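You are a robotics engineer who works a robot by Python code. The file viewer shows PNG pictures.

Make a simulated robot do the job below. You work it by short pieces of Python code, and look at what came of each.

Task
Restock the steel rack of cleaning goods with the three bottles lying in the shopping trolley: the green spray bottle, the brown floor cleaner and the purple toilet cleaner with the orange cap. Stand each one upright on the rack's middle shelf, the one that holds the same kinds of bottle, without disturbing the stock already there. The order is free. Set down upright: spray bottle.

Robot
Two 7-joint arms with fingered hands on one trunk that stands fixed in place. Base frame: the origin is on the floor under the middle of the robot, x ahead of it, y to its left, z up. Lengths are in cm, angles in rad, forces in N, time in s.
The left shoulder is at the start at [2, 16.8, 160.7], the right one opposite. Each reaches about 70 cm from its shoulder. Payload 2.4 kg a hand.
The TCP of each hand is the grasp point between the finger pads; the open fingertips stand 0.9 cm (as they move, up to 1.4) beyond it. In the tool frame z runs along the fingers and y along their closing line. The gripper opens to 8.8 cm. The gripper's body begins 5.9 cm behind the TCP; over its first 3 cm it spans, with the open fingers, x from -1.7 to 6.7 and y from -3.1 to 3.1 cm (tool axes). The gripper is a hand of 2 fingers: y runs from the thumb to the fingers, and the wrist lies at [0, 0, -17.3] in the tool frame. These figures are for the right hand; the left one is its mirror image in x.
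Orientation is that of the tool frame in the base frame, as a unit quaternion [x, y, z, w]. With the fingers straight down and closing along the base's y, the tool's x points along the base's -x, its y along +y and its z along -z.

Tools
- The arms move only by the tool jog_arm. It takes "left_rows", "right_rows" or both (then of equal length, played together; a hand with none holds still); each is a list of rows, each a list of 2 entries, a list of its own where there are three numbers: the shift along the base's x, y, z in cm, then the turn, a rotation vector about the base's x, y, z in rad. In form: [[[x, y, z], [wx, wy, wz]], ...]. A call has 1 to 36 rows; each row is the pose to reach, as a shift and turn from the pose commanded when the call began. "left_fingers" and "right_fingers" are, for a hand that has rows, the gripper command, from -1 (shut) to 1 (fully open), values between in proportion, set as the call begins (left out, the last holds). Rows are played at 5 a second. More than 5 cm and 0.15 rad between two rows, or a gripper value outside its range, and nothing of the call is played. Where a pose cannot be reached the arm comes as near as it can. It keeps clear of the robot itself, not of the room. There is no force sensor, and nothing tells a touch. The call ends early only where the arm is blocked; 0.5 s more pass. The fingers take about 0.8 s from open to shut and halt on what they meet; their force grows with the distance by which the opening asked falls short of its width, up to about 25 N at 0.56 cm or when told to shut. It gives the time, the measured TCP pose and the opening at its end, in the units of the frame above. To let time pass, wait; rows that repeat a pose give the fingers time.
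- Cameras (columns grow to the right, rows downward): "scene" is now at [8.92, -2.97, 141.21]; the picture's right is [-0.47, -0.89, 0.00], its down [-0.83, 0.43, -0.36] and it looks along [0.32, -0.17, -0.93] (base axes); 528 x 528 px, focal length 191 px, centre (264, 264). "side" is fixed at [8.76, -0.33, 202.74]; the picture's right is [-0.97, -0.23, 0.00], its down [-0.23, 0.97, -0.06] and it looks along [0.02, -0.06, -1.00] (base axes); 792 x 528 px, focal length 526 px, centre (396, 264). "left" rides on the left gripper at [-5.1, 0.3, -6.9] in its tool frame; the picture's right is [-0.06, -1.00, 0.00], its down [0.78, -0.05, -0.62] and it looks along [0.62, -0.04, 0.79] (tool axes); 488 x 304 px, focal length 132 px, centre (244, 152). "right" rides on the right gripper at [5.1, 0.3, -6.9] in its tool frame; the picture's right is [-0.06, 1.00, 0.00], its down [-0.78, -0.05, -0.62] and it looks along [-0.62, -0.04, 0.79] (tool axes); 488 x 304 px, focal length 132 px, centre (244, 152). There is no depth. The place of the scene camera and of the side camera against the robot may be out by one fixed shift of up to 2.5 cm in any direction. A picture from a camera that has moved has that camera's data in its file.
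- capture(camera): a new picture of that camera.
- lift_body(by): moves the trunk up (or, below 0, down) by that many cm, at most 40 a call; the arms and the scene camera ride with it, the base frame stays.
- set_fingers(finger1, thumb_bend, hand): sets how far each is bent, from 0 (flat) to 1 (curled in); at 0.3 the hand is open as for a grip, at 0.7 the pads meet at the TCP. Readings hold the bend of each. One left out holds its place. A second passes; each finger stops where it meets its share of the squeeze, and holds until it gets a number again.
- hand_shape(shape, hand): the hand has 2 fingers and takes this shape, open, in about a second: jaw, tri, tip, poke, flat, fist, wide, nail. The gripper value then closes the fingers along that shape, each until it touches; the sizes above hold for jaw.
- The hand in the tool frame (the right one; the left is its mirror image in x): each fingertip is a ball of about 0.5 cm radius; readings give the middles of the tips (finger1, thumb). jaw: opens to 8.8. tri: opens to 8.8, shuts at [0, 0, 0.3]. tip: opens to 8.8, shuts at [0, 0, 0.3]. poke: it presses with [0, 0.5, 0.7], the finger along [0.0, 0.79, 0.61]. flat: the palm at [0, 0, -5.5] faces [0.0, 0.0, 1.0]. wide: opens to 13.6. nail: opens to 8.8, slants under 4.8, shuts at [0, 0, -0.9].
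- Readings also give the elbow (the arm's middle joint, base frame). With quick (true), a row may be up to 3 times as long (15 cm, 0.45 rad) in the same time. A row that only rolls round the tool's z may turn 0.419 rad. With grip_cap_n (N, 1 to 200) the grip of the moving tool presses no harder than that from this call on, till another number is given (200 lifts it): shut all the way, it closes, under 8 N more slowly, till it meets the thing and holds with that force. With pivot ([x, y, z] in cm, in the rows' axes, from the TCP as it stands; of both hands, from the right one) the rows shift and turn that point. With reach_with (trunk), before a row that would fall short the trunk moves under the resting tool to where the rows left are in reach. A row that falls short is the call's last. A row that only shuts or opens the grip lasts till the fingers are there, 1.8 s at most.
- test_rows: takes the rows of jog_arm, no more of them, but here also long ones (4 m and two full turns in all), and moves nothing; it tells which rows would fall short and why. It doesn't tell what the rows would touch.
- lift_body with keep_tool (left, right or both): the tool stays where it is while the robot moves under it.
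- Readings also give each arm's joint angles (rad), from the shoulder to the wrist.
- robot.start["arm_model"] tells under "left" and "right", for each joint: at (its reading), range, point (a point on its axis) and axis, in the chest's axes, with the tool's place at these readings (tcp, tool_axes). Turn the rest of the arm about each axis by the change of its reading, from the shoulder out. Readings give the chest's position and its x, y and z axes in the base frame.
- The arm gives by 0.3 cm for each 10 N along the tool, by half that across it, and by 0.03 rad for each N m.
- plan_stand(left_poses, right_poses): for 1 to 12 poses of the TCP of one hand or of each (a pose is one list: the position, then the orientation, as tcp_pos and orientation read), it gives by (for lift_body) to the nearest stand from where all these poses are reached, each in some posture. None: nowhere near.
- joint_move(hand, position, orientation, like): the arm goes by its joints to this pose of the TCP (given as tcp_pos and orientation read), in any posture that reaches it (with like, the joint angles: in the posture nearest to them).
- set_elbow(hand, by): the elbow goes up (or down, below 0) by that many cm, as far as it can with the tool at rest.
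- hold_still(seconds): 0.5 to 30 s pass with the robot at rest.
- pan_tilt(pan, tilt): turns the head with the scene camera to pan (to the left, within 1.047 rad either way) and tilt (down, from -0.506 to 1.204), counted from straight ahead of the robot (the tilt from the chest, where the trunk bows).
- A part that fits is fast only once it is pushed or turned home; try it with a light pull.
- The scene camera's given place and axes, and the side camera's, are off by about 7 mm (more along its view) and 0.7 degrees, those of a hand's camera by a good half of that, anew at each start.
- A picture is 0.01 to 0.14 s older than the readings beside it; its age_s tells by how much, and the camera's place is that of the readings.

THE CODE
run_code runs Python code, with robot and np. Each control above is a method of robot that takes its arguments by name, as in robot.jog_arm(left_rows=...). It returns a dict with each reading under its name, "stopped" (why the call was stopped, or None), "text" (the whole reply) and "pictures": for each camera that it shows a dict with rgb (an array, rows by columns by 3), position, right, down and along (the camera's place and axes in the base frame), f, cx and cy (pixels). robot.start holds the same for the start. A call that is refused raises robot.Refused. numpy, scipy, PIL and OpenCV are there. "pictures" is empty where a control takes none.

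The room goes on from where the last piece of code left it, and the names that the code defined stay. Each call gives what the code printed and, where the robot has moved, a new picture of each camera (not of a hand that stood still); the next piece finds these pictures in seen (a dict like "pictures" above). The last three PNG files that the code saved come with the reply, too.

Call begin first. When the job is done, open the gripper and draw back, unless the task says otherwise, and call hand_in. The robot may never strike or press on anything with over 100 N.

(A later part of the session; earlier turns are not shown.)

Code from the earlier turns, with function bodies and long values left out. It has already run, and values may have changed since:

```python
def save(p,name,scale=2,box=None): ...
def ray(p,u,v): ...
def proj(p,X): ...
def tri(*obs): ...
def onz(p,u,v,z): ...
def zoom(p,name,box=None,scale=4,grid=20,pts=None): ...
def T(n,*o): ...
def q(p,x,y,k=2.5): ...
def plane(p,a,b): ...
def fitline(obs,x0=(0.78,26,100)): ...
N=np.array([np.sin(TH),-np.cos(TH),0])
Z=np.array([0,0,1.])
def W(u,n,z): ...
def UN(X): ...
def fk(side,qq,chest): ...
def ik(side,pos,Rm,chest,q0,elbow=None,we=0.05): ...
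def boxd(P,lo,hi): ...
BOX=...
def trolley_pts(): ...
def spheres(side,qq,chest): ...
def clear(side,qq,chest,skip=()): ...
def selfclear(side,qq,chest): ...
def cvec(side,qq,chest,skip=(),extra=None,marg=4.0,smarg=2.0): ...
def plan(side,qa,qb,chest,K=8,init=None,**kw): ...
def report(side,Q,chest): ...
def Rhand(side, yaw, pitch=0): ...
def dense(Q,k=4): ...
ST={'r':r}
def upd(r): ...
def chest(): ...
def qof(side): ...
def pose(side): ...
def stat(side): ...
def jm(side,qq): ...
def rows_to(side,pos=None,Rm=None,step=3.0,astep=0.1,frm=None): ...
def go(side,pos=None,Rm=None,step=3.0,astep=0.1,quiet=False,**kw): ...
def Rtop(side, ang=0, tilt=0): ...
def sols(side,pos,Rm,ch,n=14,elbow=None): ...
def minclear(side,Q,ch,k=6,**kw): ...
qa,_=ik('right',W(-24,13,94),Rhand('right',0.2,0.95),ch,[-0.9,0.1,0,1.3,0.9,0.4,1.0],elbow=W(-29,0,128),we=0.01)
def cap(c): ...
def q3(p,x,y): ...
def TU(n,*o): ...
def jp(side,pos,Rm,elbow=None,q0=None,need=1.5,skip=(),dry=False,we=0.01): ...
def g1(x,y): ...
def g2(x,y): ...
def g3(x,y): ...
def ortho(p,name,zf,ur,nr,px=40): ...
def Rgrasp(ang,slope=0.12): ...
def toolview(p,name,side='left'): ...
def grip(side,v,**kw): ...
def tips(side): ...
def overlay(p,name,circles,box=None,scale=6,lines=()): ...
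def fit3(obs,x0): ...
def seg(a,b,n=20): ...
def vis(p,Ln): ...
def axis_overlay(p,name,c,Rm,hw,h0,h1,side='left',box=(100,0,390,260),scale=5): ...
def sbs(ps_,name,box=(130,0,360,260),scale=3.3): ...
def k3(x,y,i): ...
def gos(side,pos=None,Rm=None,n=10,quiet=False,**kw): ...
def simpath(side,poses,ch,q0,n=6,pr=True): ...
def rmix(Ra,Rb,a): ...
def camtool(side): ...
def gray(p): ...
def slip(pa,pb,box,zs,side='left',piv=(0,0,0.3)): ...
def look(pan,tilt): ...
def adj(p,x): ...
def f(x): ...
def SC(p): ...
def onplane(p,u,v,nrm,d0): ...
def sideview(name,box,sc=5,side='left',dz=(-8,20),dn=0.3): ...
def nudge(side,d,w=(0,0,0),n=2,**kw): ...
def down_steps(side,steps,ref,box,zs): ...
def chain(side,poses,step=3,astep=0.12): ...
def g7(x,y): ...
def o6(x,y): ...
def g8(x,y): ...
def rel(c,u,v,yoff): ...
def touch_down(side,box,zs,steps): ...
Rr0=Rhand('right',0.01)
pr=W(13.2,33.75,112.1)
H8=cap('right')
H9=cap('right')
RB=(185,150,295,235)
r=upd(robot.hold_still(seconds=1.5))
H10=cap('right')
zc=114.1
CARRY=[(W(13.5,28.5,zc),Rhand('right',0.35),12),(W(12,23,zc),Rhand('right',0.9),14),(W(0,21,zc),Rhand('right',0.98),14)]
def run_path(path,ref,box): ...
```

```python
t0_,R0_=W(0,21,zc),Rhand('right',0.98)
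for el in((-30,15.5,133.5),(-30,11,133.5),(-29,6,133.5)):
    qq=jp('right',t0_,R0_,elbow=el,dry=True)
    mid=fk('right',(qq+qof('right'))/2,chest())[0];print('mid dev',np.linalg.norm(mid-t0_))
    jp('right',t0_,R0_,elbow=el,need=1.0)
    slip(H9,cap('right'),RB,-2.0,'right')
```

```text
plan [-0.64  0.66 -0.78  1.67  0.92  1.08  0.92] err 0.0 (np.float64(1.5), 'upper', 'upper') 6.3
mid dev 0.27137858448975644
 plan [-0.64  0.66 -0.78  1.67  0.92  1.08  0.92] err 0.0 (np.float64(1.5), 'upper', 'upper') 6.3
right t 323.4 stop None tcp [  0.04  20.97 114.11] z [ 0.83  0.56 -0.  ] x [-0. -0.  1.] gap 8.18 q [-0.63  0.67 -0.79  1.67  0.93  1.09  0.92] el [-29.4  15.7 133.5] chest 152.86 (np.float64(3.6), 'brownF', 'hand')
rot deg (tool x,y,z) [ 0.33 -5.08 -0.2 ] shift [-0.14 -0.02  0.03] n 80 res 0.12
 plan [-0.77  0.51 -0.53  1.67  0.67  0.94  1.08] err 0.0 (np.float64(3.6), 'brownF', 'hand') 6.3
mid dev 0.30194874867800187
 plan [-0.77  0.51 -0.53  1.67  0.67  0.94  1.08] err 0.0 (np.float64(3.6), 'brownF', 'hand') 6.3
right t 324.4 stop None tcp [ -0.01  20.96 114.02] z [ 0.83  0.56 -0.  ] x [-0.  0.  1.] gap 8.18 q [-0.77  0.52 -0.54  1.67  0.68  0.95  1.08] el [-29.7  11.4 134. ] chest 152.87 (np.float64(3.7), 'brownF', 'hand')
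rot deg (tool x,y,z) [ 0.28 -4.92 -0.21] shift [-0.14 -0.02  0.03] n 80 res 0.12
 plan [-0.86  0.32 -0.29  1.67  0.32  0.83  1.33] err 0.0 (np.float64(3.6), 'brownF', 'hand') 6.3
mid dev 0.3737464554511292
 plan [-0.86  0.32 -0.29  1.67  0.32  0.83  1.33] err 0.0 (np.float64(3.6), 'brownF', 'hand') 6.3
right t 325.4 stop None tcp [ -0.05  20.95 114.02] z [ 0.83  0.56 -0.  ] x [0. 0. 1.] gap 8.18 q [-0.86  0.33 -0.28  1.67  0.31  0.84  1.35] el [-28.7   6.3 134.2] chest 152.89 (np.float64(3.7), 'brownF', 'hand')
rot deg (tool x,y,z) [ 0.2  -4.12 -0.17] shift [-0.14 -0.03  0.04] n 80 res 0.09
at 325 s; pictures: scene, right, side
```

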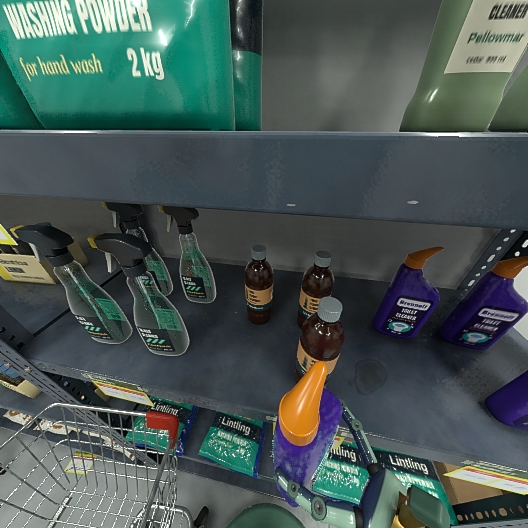

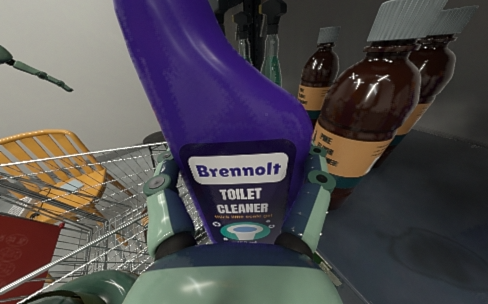

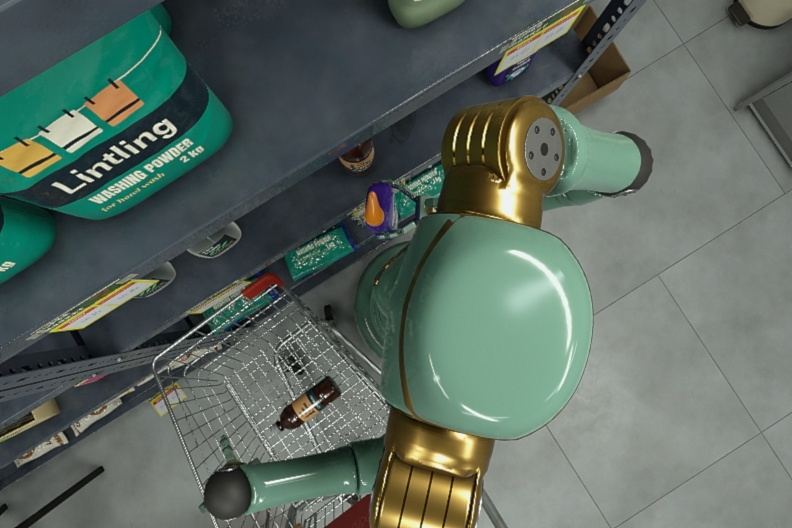

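```python
ok=run_path([(W(-13,21,zc),Rhand('right',0.9),14),(W(-20.3,24,zc),Rhand('right',0.15),16),(W(-21.2,33.6,zc-0.3),Rhand('right',0.0,-0.05),14)],H9,RB)
print(ok)
look(-1.04,0.85)
c8=sideview('a.png',(260,150,480,380),sc=5,side='right',dz=(-11.3,12))
```

```text
right t 328.8 stop None tcp [-13.11  21.02 114.19] z [0.78 0.62 0.  ] x [-0. -0.  1.] gap 8.18 q [-1.05  0.44 -0.18  1.48  0.38  1.21  1.48] el [-32.6   7.1 138.2] chest 153.02 (np.float64(10.7), 'upper', 'upper')
rot deg (tool x,y,z) [ 0.39 -6.47 -0.17] shift [-0.16 -0.03  0.02] n 80 res 0.16
right t 332.9 stop None tcp [-20.14  23.93 114.16] z [0.15 0.99 0.  ] x [-0. -0.  1.] gap 8.18 q [-1.06  0.09  0.06  1.54  0.76  1.16  1.32] el [-28.1  -0.8 137.6] chest 153.02 (np.float64(6.6), 'purF', 'hand')
rot deg (tool x,y,z) [ 0.48 -6.62 -0.41] shift [-0.18 -0.04  0.03] n 80 res 0.22
right t 336.0 stop None tcp [-20.97  33.69 113.68] z [0.01 1.   0.05] x [-0.   -0.05  1.  ] gap 8.18 q [-0.86  0.13  0.22  1.51  0.91  0.98  1.24] el [-26.7   3.  133.9] chest 153.02 (np.float64(3.1), 'purF', 'hand')
rot deg (tool x,y,z) [ 0.61 -7.49 -0.32] shift [-0.21 -0.04  0.03] n 80 res 0.2
True
at 337 s; pictures: scene, right, side, a.png
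```

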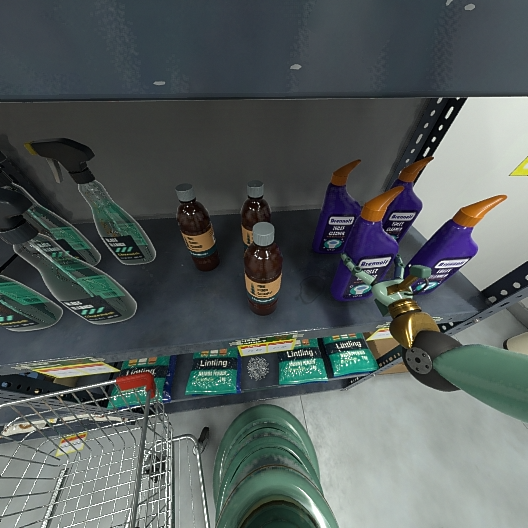

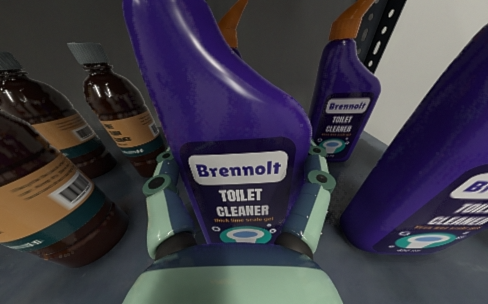

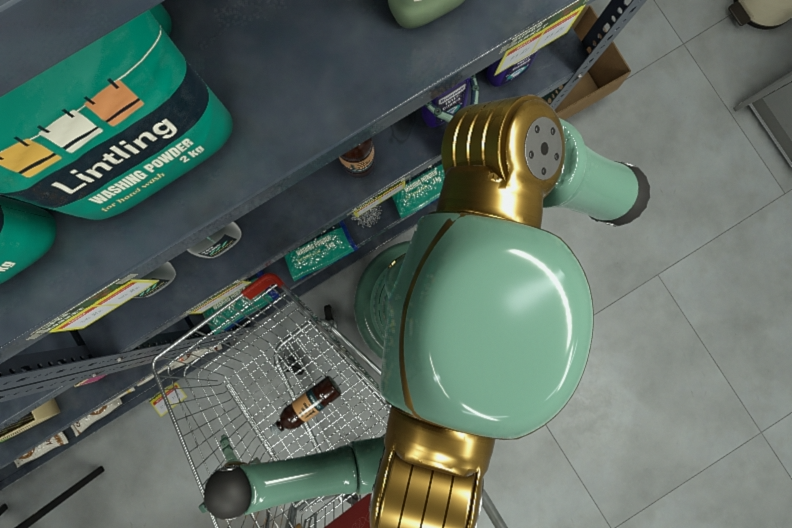

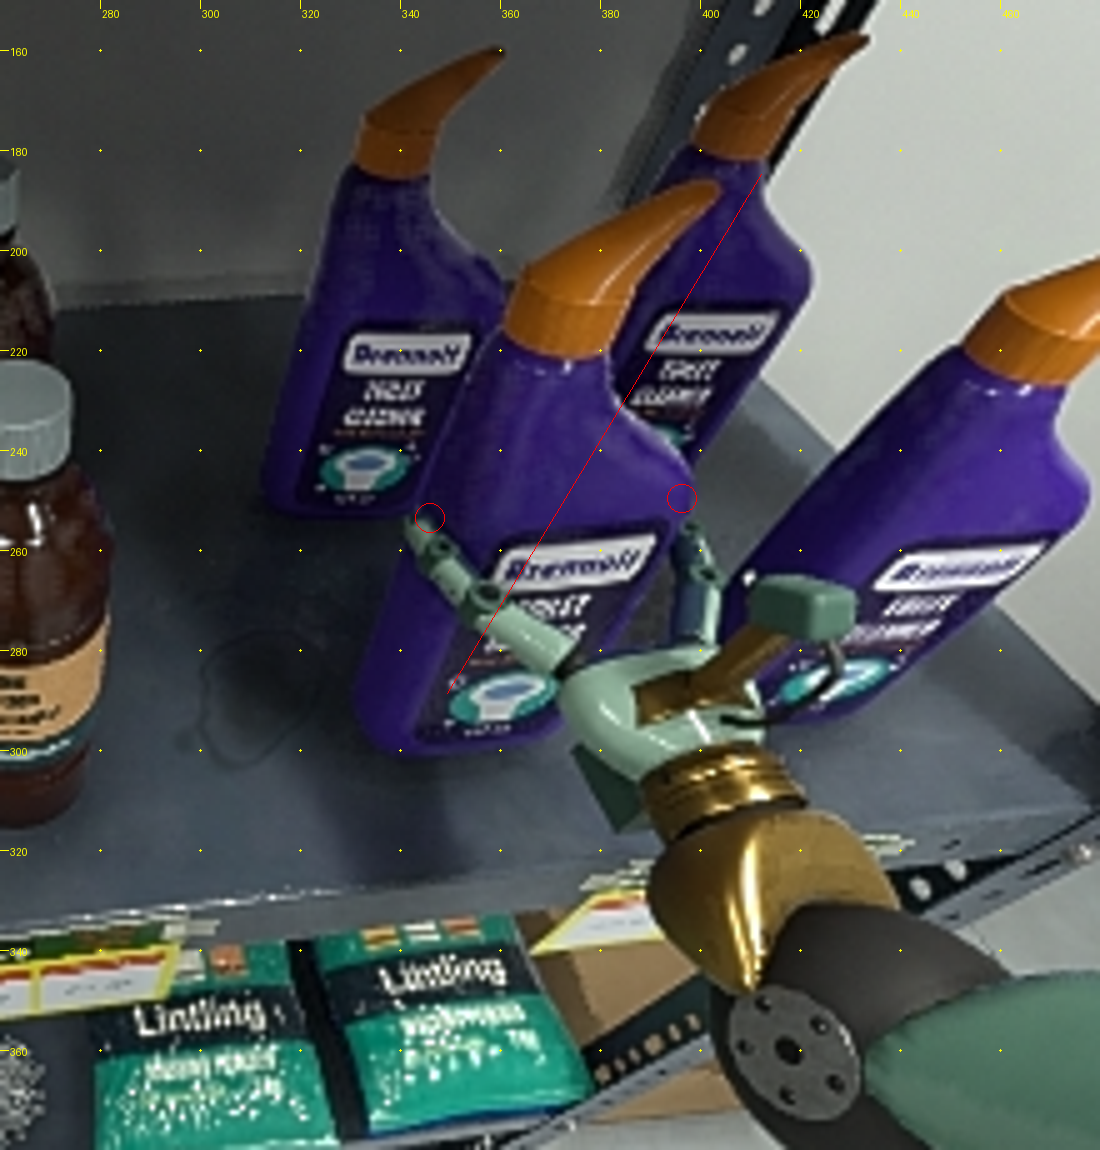

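```python
gos('right',W(-21.2,34.1,113.1),Rhand('right',0.0,-0.125),n=8)
def tiltR():
    x=slip(H9,cap('right'),RB,-2.0,'right');tl=-np.degrees(x[1])-np.degrees(pose('right')[1][2,2]);print('tilt fwd',round(tl,2));return tl
tiltR()
lag=touch_down('right',RB,-2.0,[0.3]+[0.2]*7)
tl=tiltR();stat('right')
```

```text
right t 339.2 stop None tcp [-21.35  34.17 113.1 ] z [-0.01  0.99  0.13] x [ 0.01 -0.13  0.99] gap 8.18 q [-0.79  0.13  0.21  1.39  0.87  1.09  1.28] el [-25.4   4.1 132. ] chest 153.02 (np.float64(2.9), 'purF', 'hand')
rot deg (tool x,y,z) [ 0.76 -9.54 -0.29] shift [-0.24 -0.04  0.03] n 80 res 0.21
tilt fwd 2.32
cmd 112.80 z 112.83 pitch 0.125 gap 8.18 None | rot deg (tool x,y,z) [-0.01  0.08 -0.  ] shift [ 0.  0. -0.] n 80 res 0.02
cmd 112.60 z 112.71 pitch 0.125 gap 8.18 None | rot deg (tool x,y,z) [-0.01  0.25  0.01] shift [ 0.  0. -0.] n 80 res 0.01
cmd 112.40 z 112.39 pitch 0.125 gap 8.18 None | rot deg (tool x,y,z) [-0.04 -0.32 -0.01] shift [ 0.01  0.   -0.  ] n 80 res 0.02
cmd 112.20 z 112.34 pitch 0.125 gap 8.18 None | rot deg (tool x,y,z) [-0.07  0.12  0.08] shift [ 0.04  0.01 -0.  ] n 80 res 0.03
cmd 112.00 z 112.29 pitch 0.126 gap 8.18 None | rot deg (tool x,y,z) [-0.05  0.39  0.27] shift [ 0.08  0.01 -0.01] n 80 res 0.05
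cmd 111.80 z 112.32 pitch 0.131 gap 8.17 None | rot deg (tool x,y,z) [-0.11  0.43  0.26] shift [ 0.15  0.02 -0.01] n 80 res 0.04
touch
rot deg (tool x,y,z) [ 0.9  -9.09  0.11] shift [-0.09 -0.02  0.03] n 80 res 0.26
tilt fwd 1.6
right t 343.4 stop None tcp [-21.31  34.   112.32] z [-0.01  0.99  0.13] x [ 0.01 -0.13  0.99] gap 8.17 q [-0.75  0.14  0.2   1.32  0.86  1.12  1.31] el [-25.    4.8 131.8] chest 152.92 (np.float64(2.9), 'purF', 'hand')
at 343 s; pictures: scene, right, side
```

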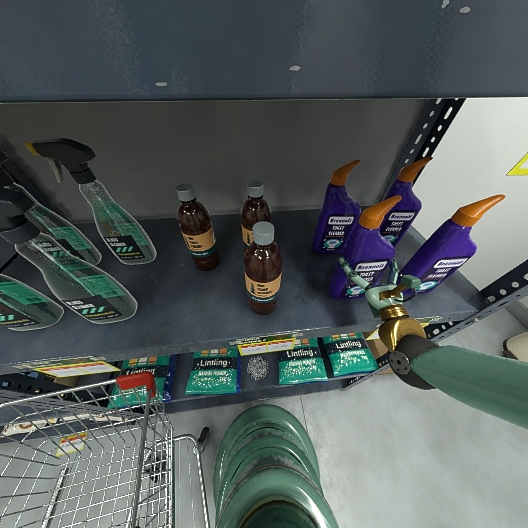

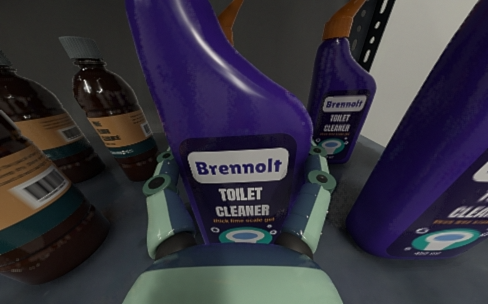

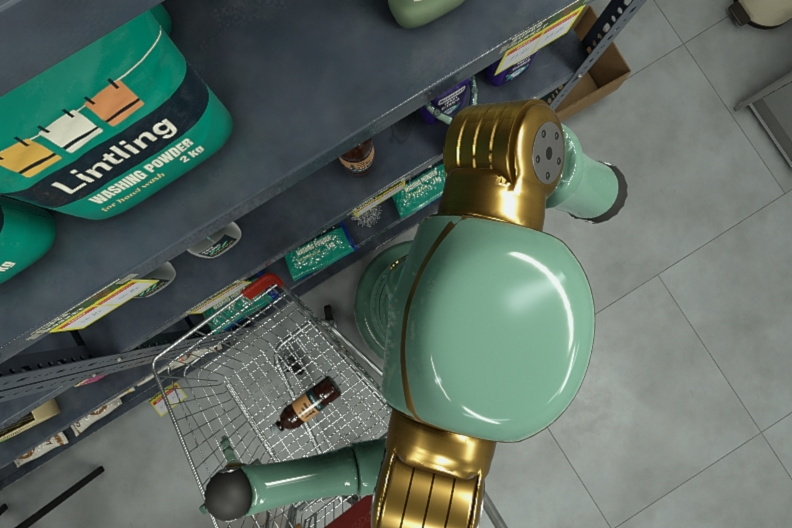

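```python
nudge('right',-N*0.3+Z*0.25,n=3);tiltR();stat('right')
grip('right',0.36);grip('right',0.55);tiltR()
t,Rm=pose('right')
gos('right',t-N*6,None,n=8)
H11=cap('right')
gos('right',W(-21.3,20,110),Rhand('right',0.1),n=10)
H12=cap('right');zoom(H12,'a.png',scale=3)
```

```text
rot deg (tool x,y,z) [ 0.75 -7.48 -0.04] shift [-0.17 -0.04  0.02] n 80 res 0.17
tilt fwd 0.28
right t 344.3 stop None tcp [-21.42  33.78 112.23] z [-0.01  0.99  0.13] x [ 0.01 -0.13  0.99] gap 8.15 q [-0.76  0.14  0.2   1.33  0.86  1.12  1.31] el [-24.9   4.5 132. ] chest 152.91 (np.float64(2.9), 'purF', 'hand')
gap 8.84 [[-0.03, 5.37, 0.16], [0.06, -5.05, 0.16]] [0.25, 0.31] None
gap 10.39 [[-0.04, 5.84, -0.2], [0.04, -5.78, -0.18]] [0.18, 0.12] None
rot deg (tool x,y,z) [ 1.   -6.89  0.5 ] shift [-0.02  0.09 -0.14] n 80 res 0.18
tilt fwd -0.23
right t 348.8 stop None tcp [-21.5   27.92 112.23] z [-0.01  0.99  0.12] x [ 0.01 -0.12  0.99] gap 10.39 q [-0.85  0.05  0.15  1.32  0.8   1.25  1.33] el [-24.8   1.9 133.2] chest 152.88 (np.float64(3.7), 'purF', 'hand')
right t 351.1 stop None tcp [-21.21  19.81 109.79] z [ 0.1  1.  -0. ] x [-0.  0.  1.] gap 10.39 q [-0.94  0.02  0.02  1.2   0.71  1.35  1.43] el [-25.1  -0.5 134.6] chest 152.88 (np.float64(9.6), 'mid', 'hand')
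at 351 s; pictures: scene, right, side, a.png
```

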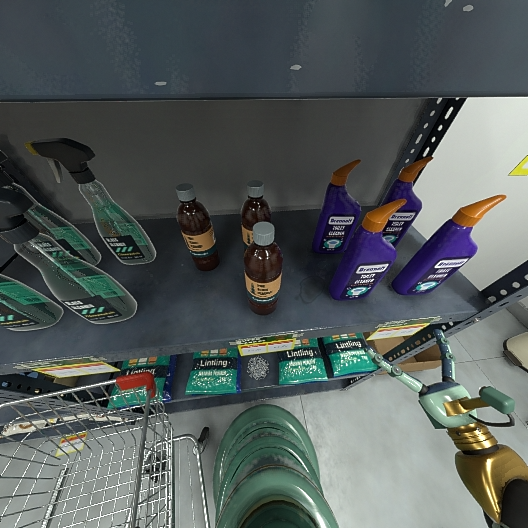

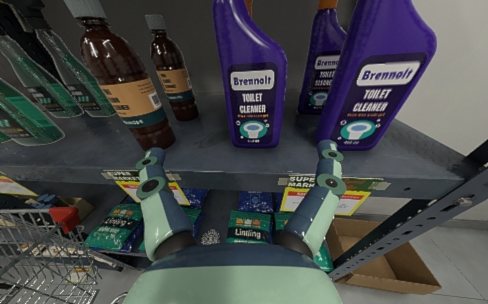

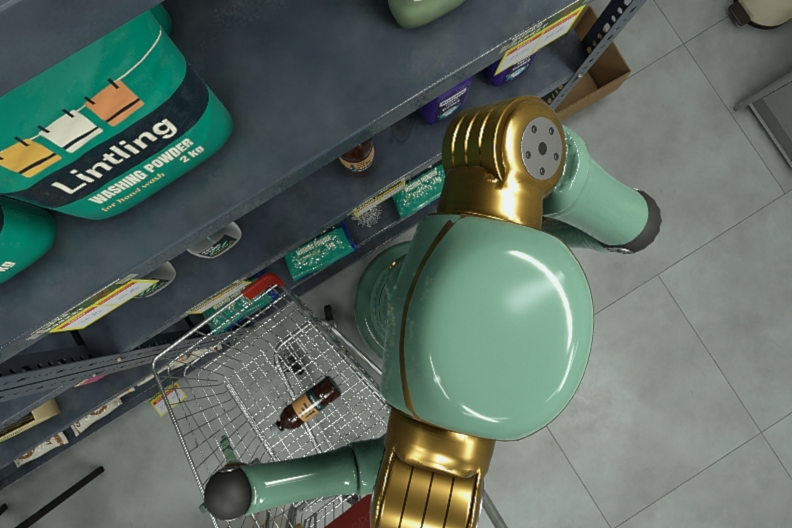

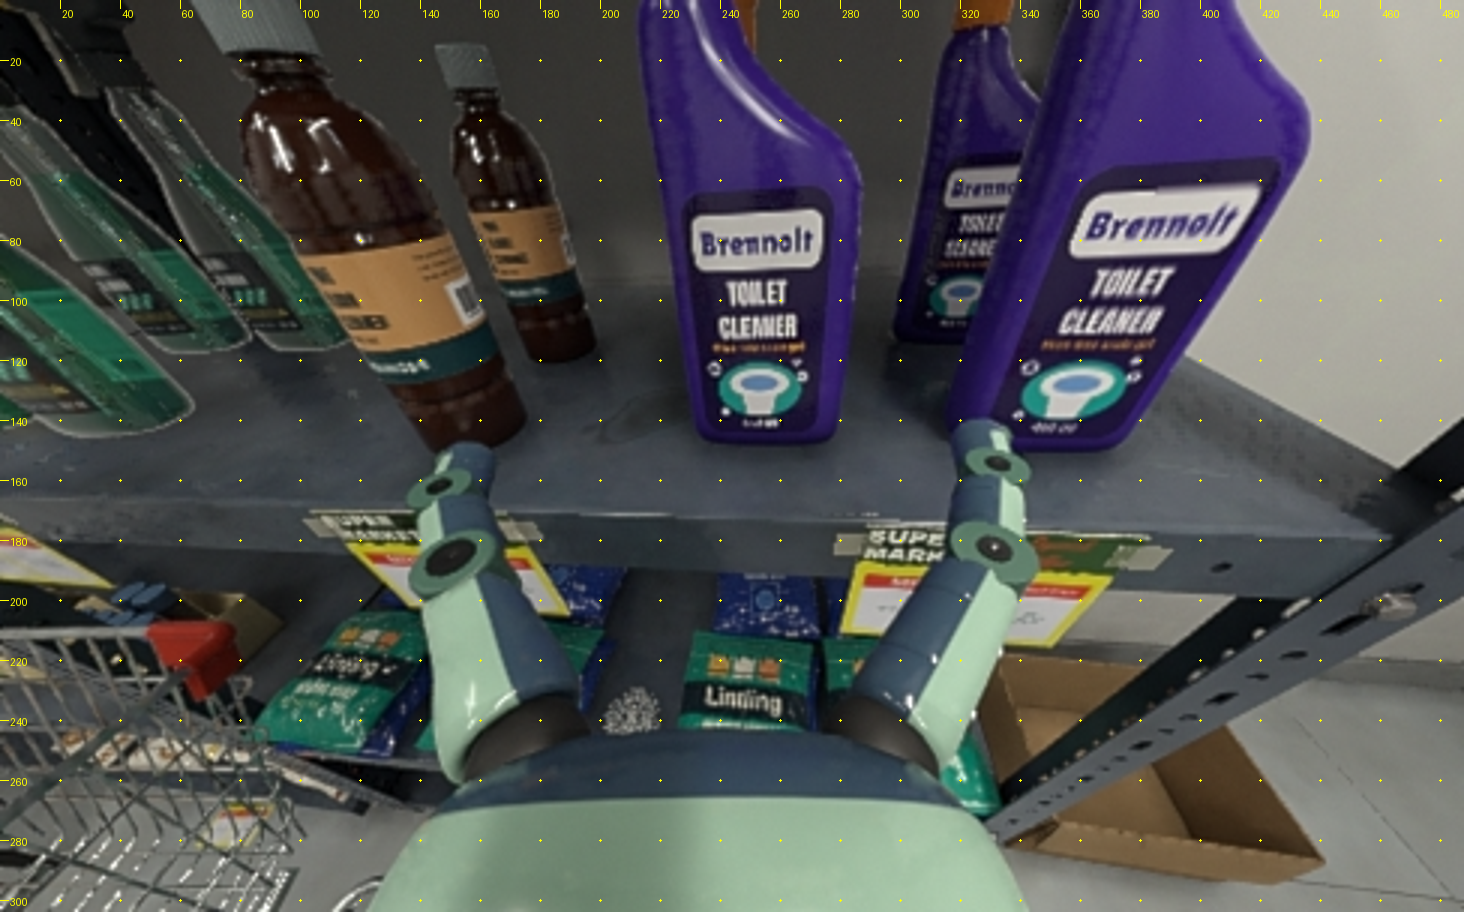

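```python
stat('left');stat('right');print(chest())
```

```text
left t 351.1 stop None tcp [ 42.19  -3.73 114.45] z [ 0.2  -0.01 -0.98] x [-0.98  0.08 -0.2 ] gap 10.39 q [-0.11  0.14  0.39  1.94  0.08 -1.72  2.09] el [ 16.6 -14.3 126.1] chest 152.88 (np.float64(25.7), 'tagL', 'fore')
right t 351.1 stop None tcp [-21.21  19.81 109.79] z [ 0.1  1.  -0. ] x [-0.  0.  1.] gap 10.39 q [-0.94  0.02  0.02  1.2   0.71  1.35  1.43] el [-25.1  -0.5 134.6] chest 152.88 (np.float64(9.6), 'mid', 'hand')
[  0.07   0.01 152.88]
at 351 s; pictures: none, as the robot has not moved
```

```python
print(qa)
jp('right',W(-24,13,98.1),Rhand('right',0.2,0.95),elbow=(-29,0,137.5),q0=qa,dry=True)
gos('right',W(-23,13,108),Rhand('right',0.2,0.2),n=8)
jp('right',W(-24,13,98.1),Rhand('right',0.2,0.95),elbow=(-29,0,137.5),q0=qa)
p=look(0.9,1.0)
print(BOX)
```

```text
[-1.05  0.13 -0.03  1.32  1.05  0.42  1.2 ]
 plan [-1.04  0.13 -0.05  1.31  1.05  0.43  1.2 ] err 0.0 (np.float64(6.0), 'tagsM', 'hand') 5.0
right t 352.9 stop None tcp [-22.97  12.84 108.05] z [ 0.2   0.96 -0.19] x [0.04 0.19 0.98] gap 10.39 q [-1.02  0.02 -0.07  1.06  0.65  1.37  1.51] el [-26.2  -1.7 136.5] chest 152.9 (np.float64(11.3), 'upper', 'upper')
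 plan [-1.04  0.14 -0.05  1.31  1.06  0.43  1.19] err 0.0 (np.float64(8.7), 'tagsM', 'hand') 5.3
right t 354.4 stop None tcp [-23.91  12.93  98.07] z [ 0.12  0.57 -0.81] x [0.16 0.8  0.58] gap 10.38 q [-1.04  0.13 -0.04  1.29  1.02  0.44  1.23] el [-28.5   0.1 137. ] chest 152.87 (np.float64(9.6), 'tagsM', 'hand')
{'mid': ([-53, 25.4, 95.5], [63, 67, 100.5]), 'upper': ([-53, 25.4, 134], [63, 67, 140]), 'top': ([-53, 25.4, 172], [63, 67, 182]), 'postR': ([-53, 25, 0], [-48, 30, 200]), 'postL': ([58, 25, 0], [68, 30, 200]), 'next': ([63, 25, 0], [160, 67, 200]), 'powder': ([10, 35, 140], [60, 60, 170]), 'upR': ([-50, 33, 140], [-9, 60, 165]), 'tagL': ([33, 25.5, 129], [47, 27, 136]), 'tagR': ([-38, 25.5, 129], [-22, 27, 136]), 'tagsM': ([-40, 24.5, 88], [50, 27, 99]), 'low': ([-53, 25.4, 0], [63, 67, 95]), 'sprayF': ([24.5, 32, 100], [37, 38.5, 129]), 'sprayB': ([24.5, 46, 100], [50, 53, 129]), 'brownF': ([-4.7, 29.8, 100], [2.3, 36.8, 121]), 'brownB': ([-4.7, 43, 100], [14.8, 50, 121]), 'purF': ([-40, 30.5, 100], [-30.5, 36.5, 126]), 'purB': ([-40, 45, 100], [-16.5, 51, 126]), 'spray2': ([39, 31.5, 100], [49, 38.5, 129])}
at 357 s; pictures: scene, right, side
```

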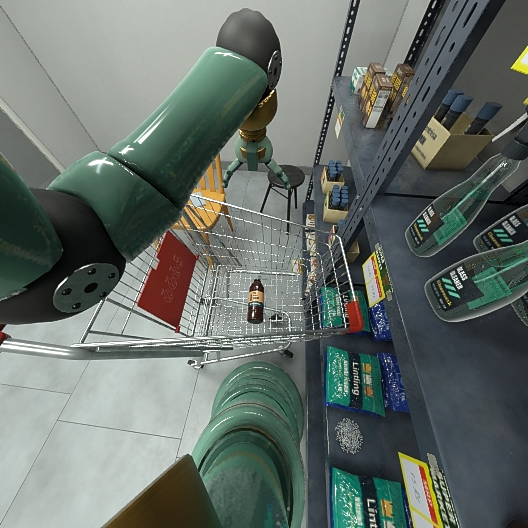

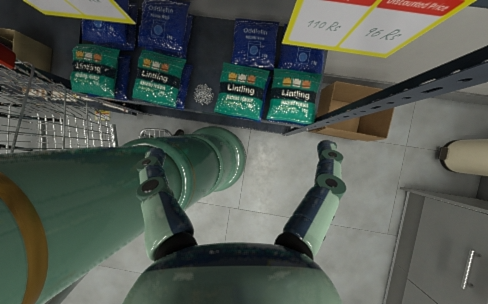

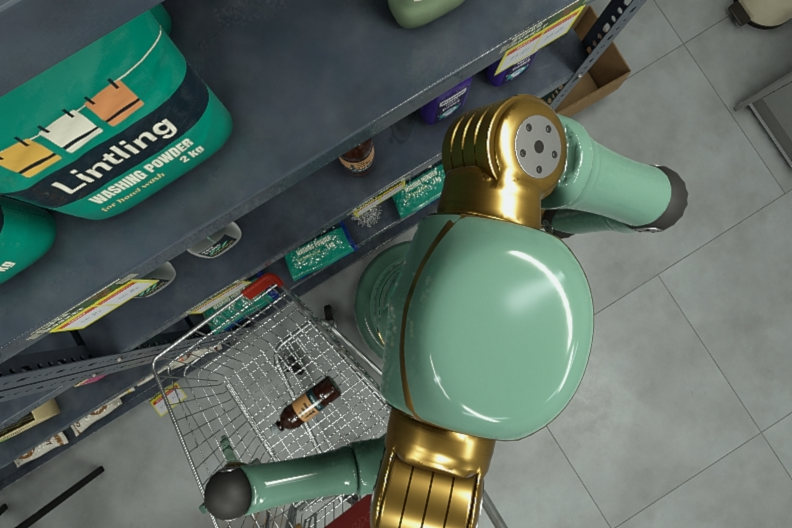

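```python
jp('left',W(40,-5,105),Rtop('left',0.08,0.1),elbow=(26,-26,130),q0=[-0.3,0.7,0,1.7,0.5,-1.2,2.7])
pfar=cap('left');zoom(pfar,'a.png',(170,60,320,220),6)
print(chest(), ST['r'].get('chest_position'))
```

```text
plan [-0.16  0.74 -0.28  1.6   0.58 -1.2   2.71] err 0.0 (np.float64(22.0), 'tagsM', 'hand') 5.2
left t 358.1 stop None tcp [ 39.94  -5.08 104.98] z [ 0.1  -0.01 -1.  ] x [-0.99  0.08 -0.1 ] gap 10.39 q [-0.19  0.72 -0.25  1.62  0.56 -1.21  2.7 ] el [ 24.7 -24.  132.2] chest 152.85 (np.float64(24.0), 'trolley', 'hand')
[  0.03   0.1  152.85] None
at 358 s; pictures: scene, left, side, a.png
```

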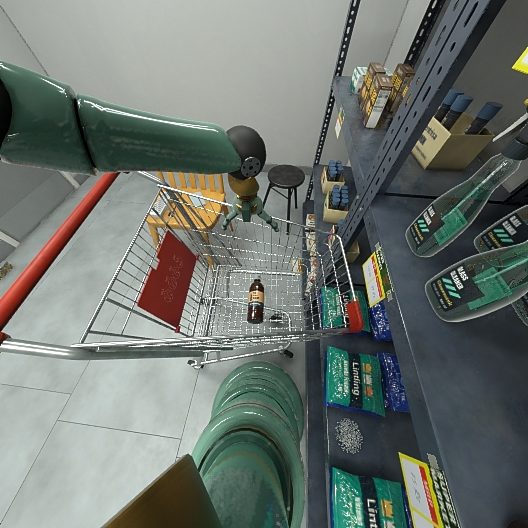

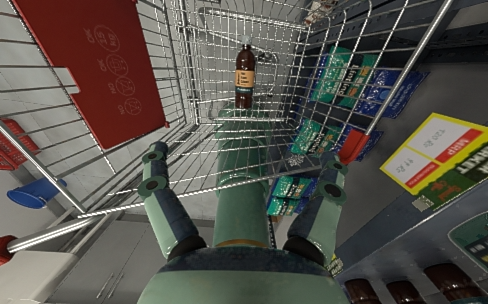

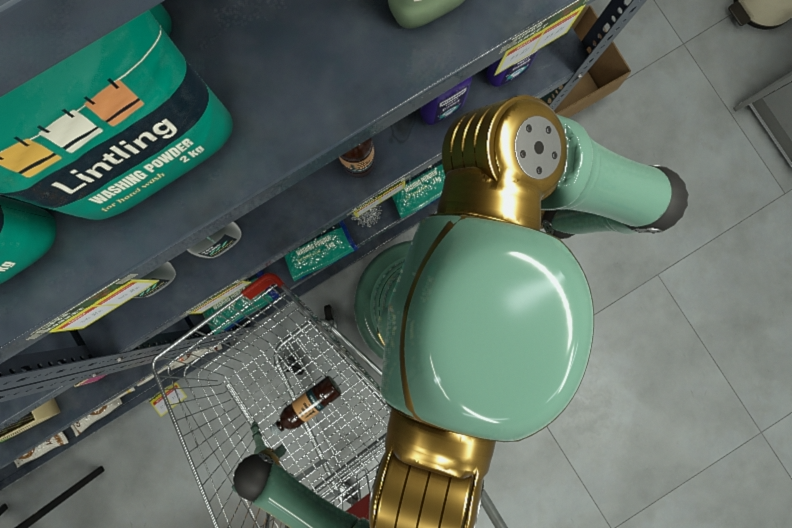

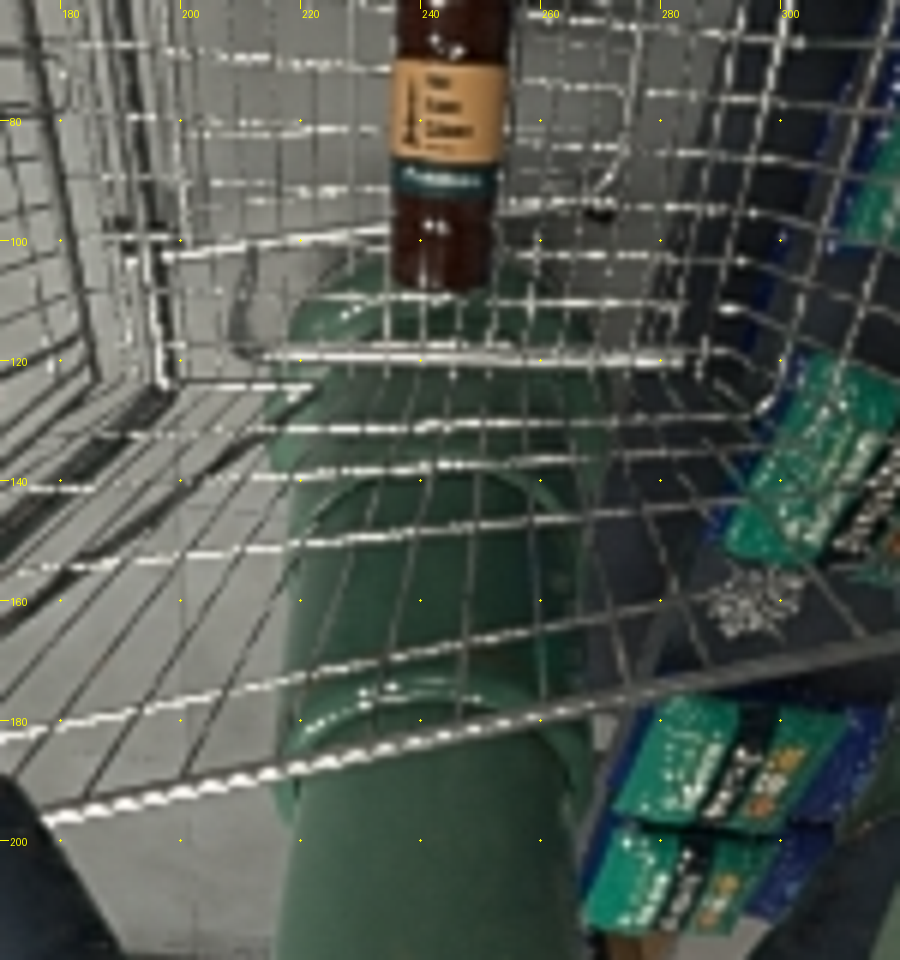

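```python
r=upd(robot.lift_body(by=-12));stat('left');stat('right');print(r['stopped'])
r=upd(robot.lift_body(by=-7));stat('left');stat('right');print(r['stopped'])
```

```text
left t 360.1 stop None tcp [39.79 -4.94 93.09] z [ 0.09 -0.   -1.  ] x [-0.99  0.08 -0.09] gap 10.39 q [-0.2   0.3   0.2   1.62  0.27 -1.4   2.27] el [ 17.5 -18.2 114.9] chest 140.88 (np.float64(17.9), 'trolley', 'hand')
right t 360.1 stop None tcp [-23.98  12.89  86.22] z [ 0.12  0.57 -0.81] x [0.16 0.8  0.58] gap 10.38 q [-1.04  0.12 -0.02  1.29  0.96  0.42  1.26] el [-27.9  -0.2 125. ] chest 140.88 (np.float64(5.9), 'upper', 'upper')
None
left t 361.5 stop None tcp [39.96 -4.9  86.  ] z [ 0.09 -0.   -1.  ] x [-0.99  0.08 -0.09] gap 10.39 q [-0.05 -0.05  0.58  1.63 -0.03 -1.45  1.85] el [ 14.  -10.2 106.8] chest 133.91 (np.float64(11.9), 'trolley', 'fore')
right t 361.5 stop None tcp [-23.86  13.1   79.14] z [ 0.12  0.57 -0.81] x [0.16 0.8  0.58] gap 10.38 q [-1.03  0.1  -0.    1.29  0.93  0.42  1.29] el [-27.7  -0.2 118.2] chest 133.91 (np.float64(5.4), 'upper', 'upper')
None
at 362 s; pictures: scene, right, left, side
```

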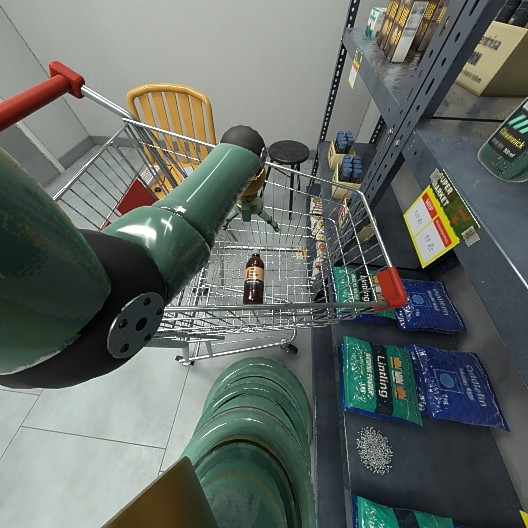

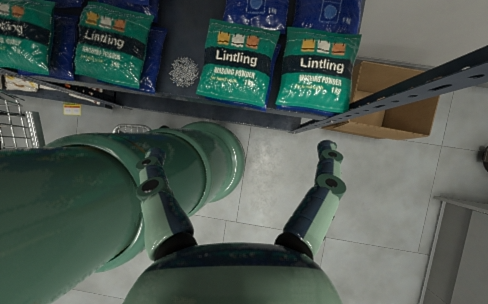

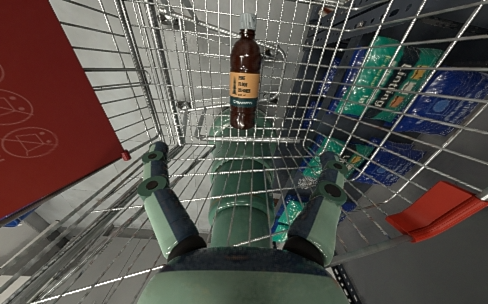

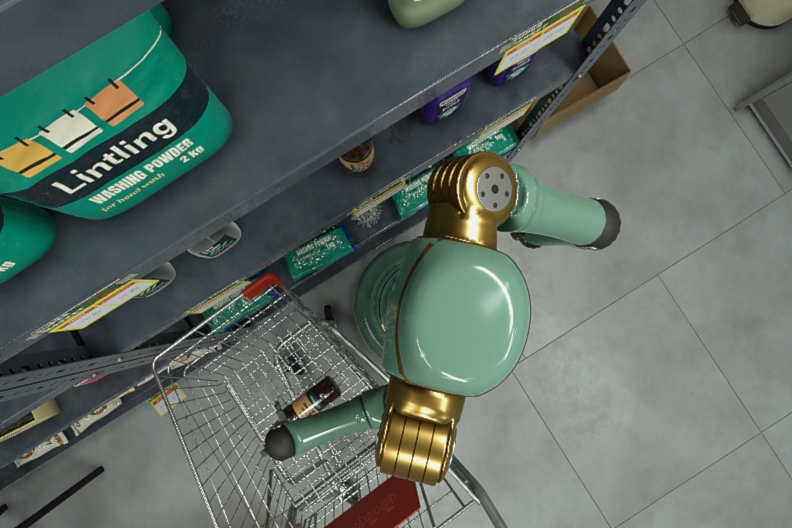

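```python
Rg=Rgrasp(0.062);G=W(40.3,-4.9,60.6)
p25=cap('left')
q=jp('left',G-Rg[:,2]*18,Rg,elbow=(30,-18,112),dry=True)
q=jp('left',G-Rg[:,2]*18,Rg,elbow=(30,-18,112),q0=[-0.3,0.7,0,1.0,0.5,-1.0,2.7],dry=True)
q=jp('left',G-Rg[:,2]*14,Rg,elbow=(30,-18,112),q0=[-0.3,0.7,0,1.0,0.5,-1.0,2.7],dry=True)
```

```text
plan [-0.1   0.57 -0.16  1.12  0.76 -0.94  2.22] err 0.01 (np.float64(11.7), 'trolley', 'fore') 3.3
 plan [ 0.04  0.81 -0.7   1.12  1.04 -0.72  2.46] err 0.0 (np.float64(11.9), 'trolley', 'fore') 3.3
 plan [ 0.21  0.67 -0.9   0.77  1.25 -0.58  2.25] err 0.0 (np.float64(8.1), 'trolley', 'hand') 3.3
at 362 s; pictures: none, as the robot has not moved
```

```python
jp('left',G-Rg[:,2]*15,Rg,elbow=(30,-18,112),q0=[-0.3,0.7,0,1.0,0.5,-1.0,2.7])
p15=cap('left')
r=upd(robot.lift_body(by=-4.5));stat('left');stat('right');print(r['stopped'])
p10=cap('left')
sbs([p15,p10],'a.png',(170,0,320,200),4.5)
```

```text
plan [ 0.17  0.72 -0.87  0.87  1.18 -0.61  2.33] err 0.0 (np.float64(9.2), 'trolley', 'hand') 3.3
left t 363.9 stop None tcp [40.33 -6.64 75.47] z [-0.    0.12 -0.99] x [-1.    0.06  0.01] gap 10.39 q [ 0.13  0.71 -0.78  0.92  1.11 -0.64  2.35] el [ 28.3 -18.6 112.4] chest 133.81 (np.float64(13.5), 'trolley', 'hand')
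left t 365.1 stop None tcp [40.32 -6.73 71.  ] z [ 0.    0.12 -0.99] x [-1.    0.06  0.01] gap 10.39 q [ 0.    0.52 -0.22  0.93  0.79 -0.83  2.15] el [ 24.3 -18.  105.5] chest 129.45 (np.float64(10.8), 'trolley', 'fore')
right t 365.1 stop None tcp [-23.94  13.14  74.72] z [ 0.12  0.57 -0.81] x [0.16 0.79 0.58] gap 10.38 q [-1.03  0.1  -0.    1.28  0.91  0.42  1.31] el [-27.4  -0.1 113.5] chest 129.45 (np.float64(6.2), 'upper', 'upper')
None
at 365 s; pictures: scene, right, left, side, a.png
```

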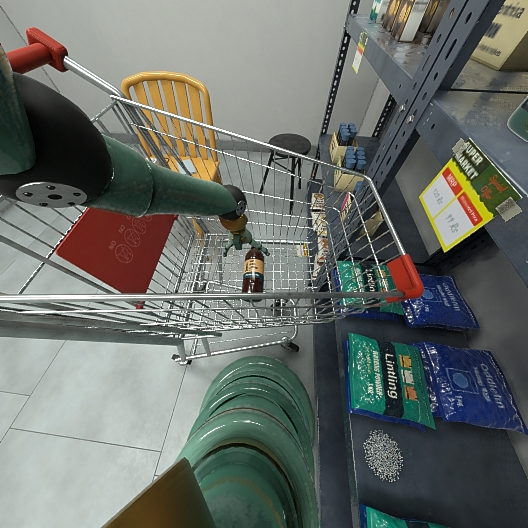

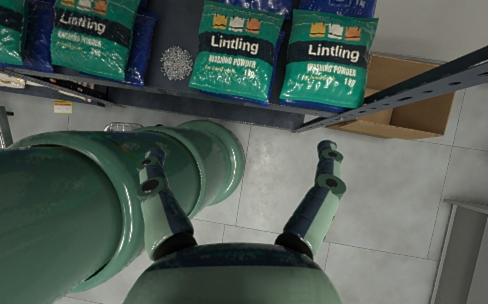

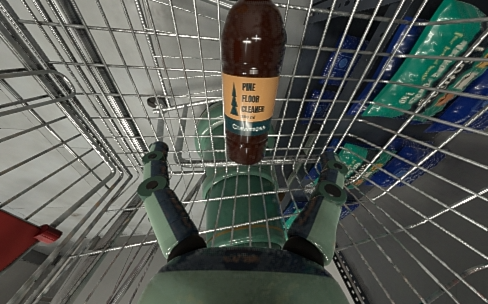

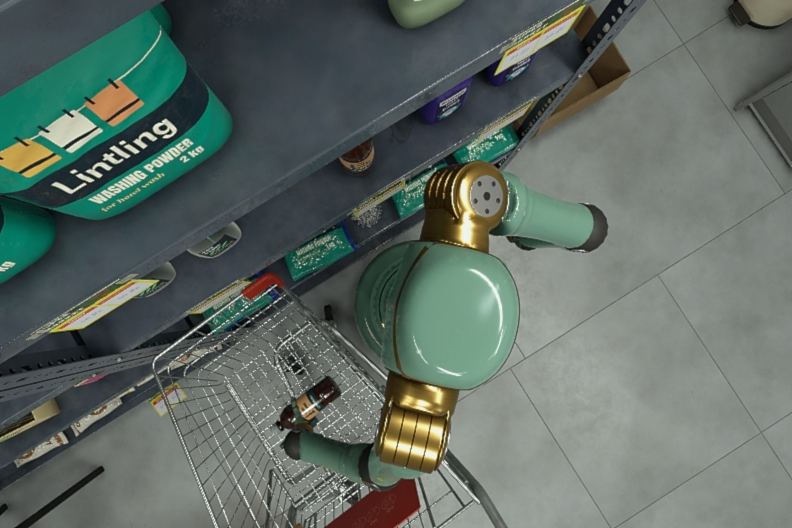

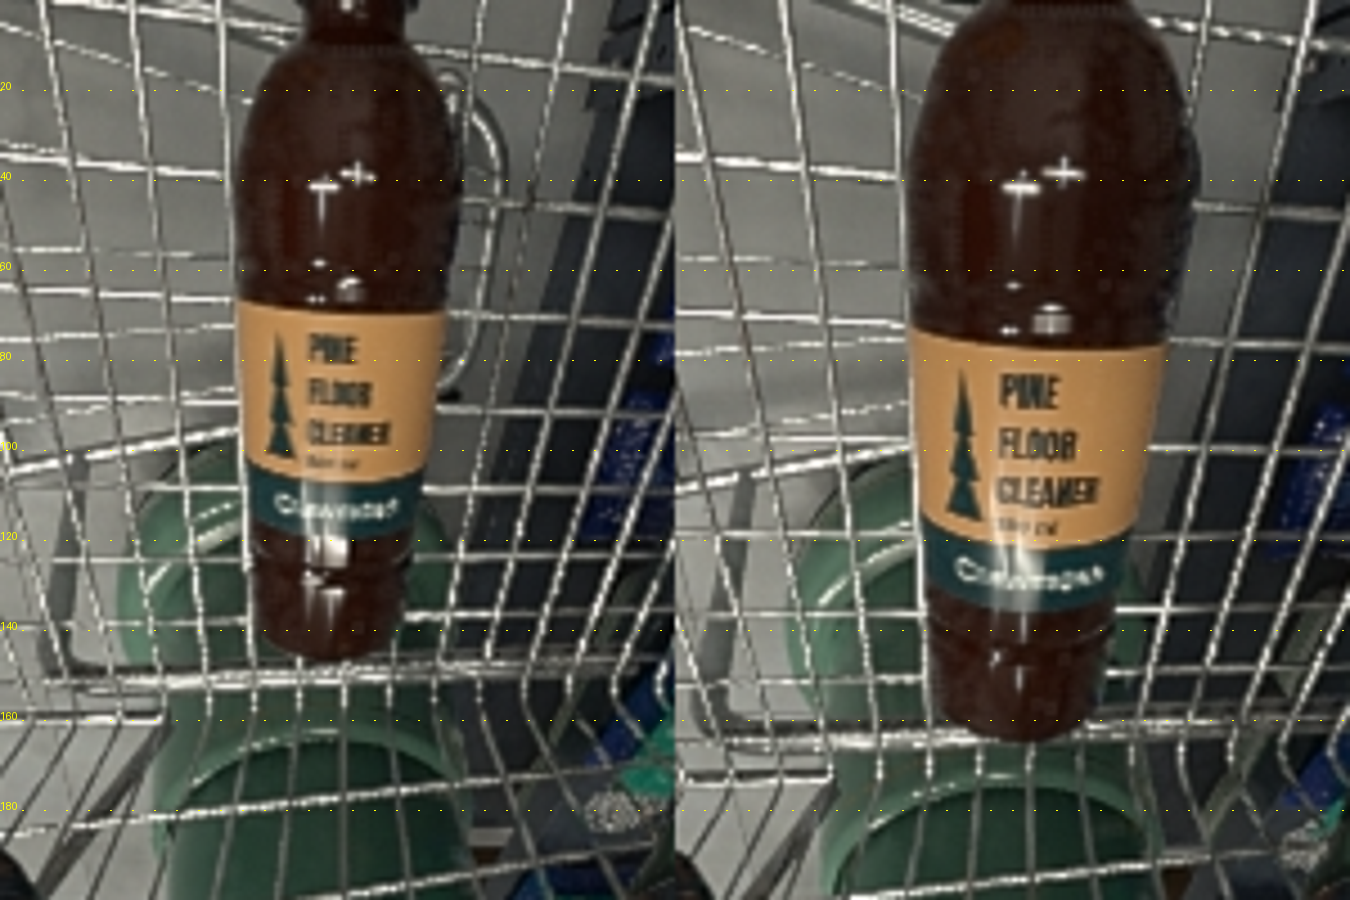

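```python
t0,_=pose('left')
gos('left',W(40.3,-1.7,72),Rg,n=6);pA=cap('left')
gos('left',W(40.3,-9.7,72),Rg,n=7);pB=cap('left')
gos('left',W(42,-6.5,74),Rtop('left',0.062,0.4),n=8);pC=cap('left')
sbs([pA,pB],'a.png',(150,0,350,200),3.6)
zoom(pC,'b.png',(160,20,330,240),4.5)
```

```text
left t 366.9 stop None tcp [40.23 -1.71 71.95] z [ 0.    0.12 -0.99] x [-1.    0.06  0.01] gap 10.39 q [ 0.07  0.46 -0.26  0.98  0.68 -0.9   2.28] el [ 24.5 -15.3 105.2] chest 129.45 (np.float64(10.7), 'trolley', 'fore')
left t 369.2 stop None tcp [40.35 -9.67 72.1 ] z [ 0.    0.12 -0.99] x [-1.    0.06  0.01] gap 10.39 q [-0.09  0.58 -0.17  1.02  0.84 -0.84  2.12] el [ 24.  -20.1 106.1] chest 129.45 (np.float64(11.1), 'trolley', 'fore')
left t 371.3 stop None tcp [41.87 -6.52 74.02] z [ 0.38 -0.03 -0.92] x [-0.92  0.06 -0.38] gap 10.39 q [-0.18  0.44 -0.13  1.28  0.06 -0.82  2.66] el [ 19.9 -19.6 104.5] chest 129.45 (np.float64(7.6), 'trolley', 'fore')
at 371 s; pictures: scene, left, side, a.png, b.png
```

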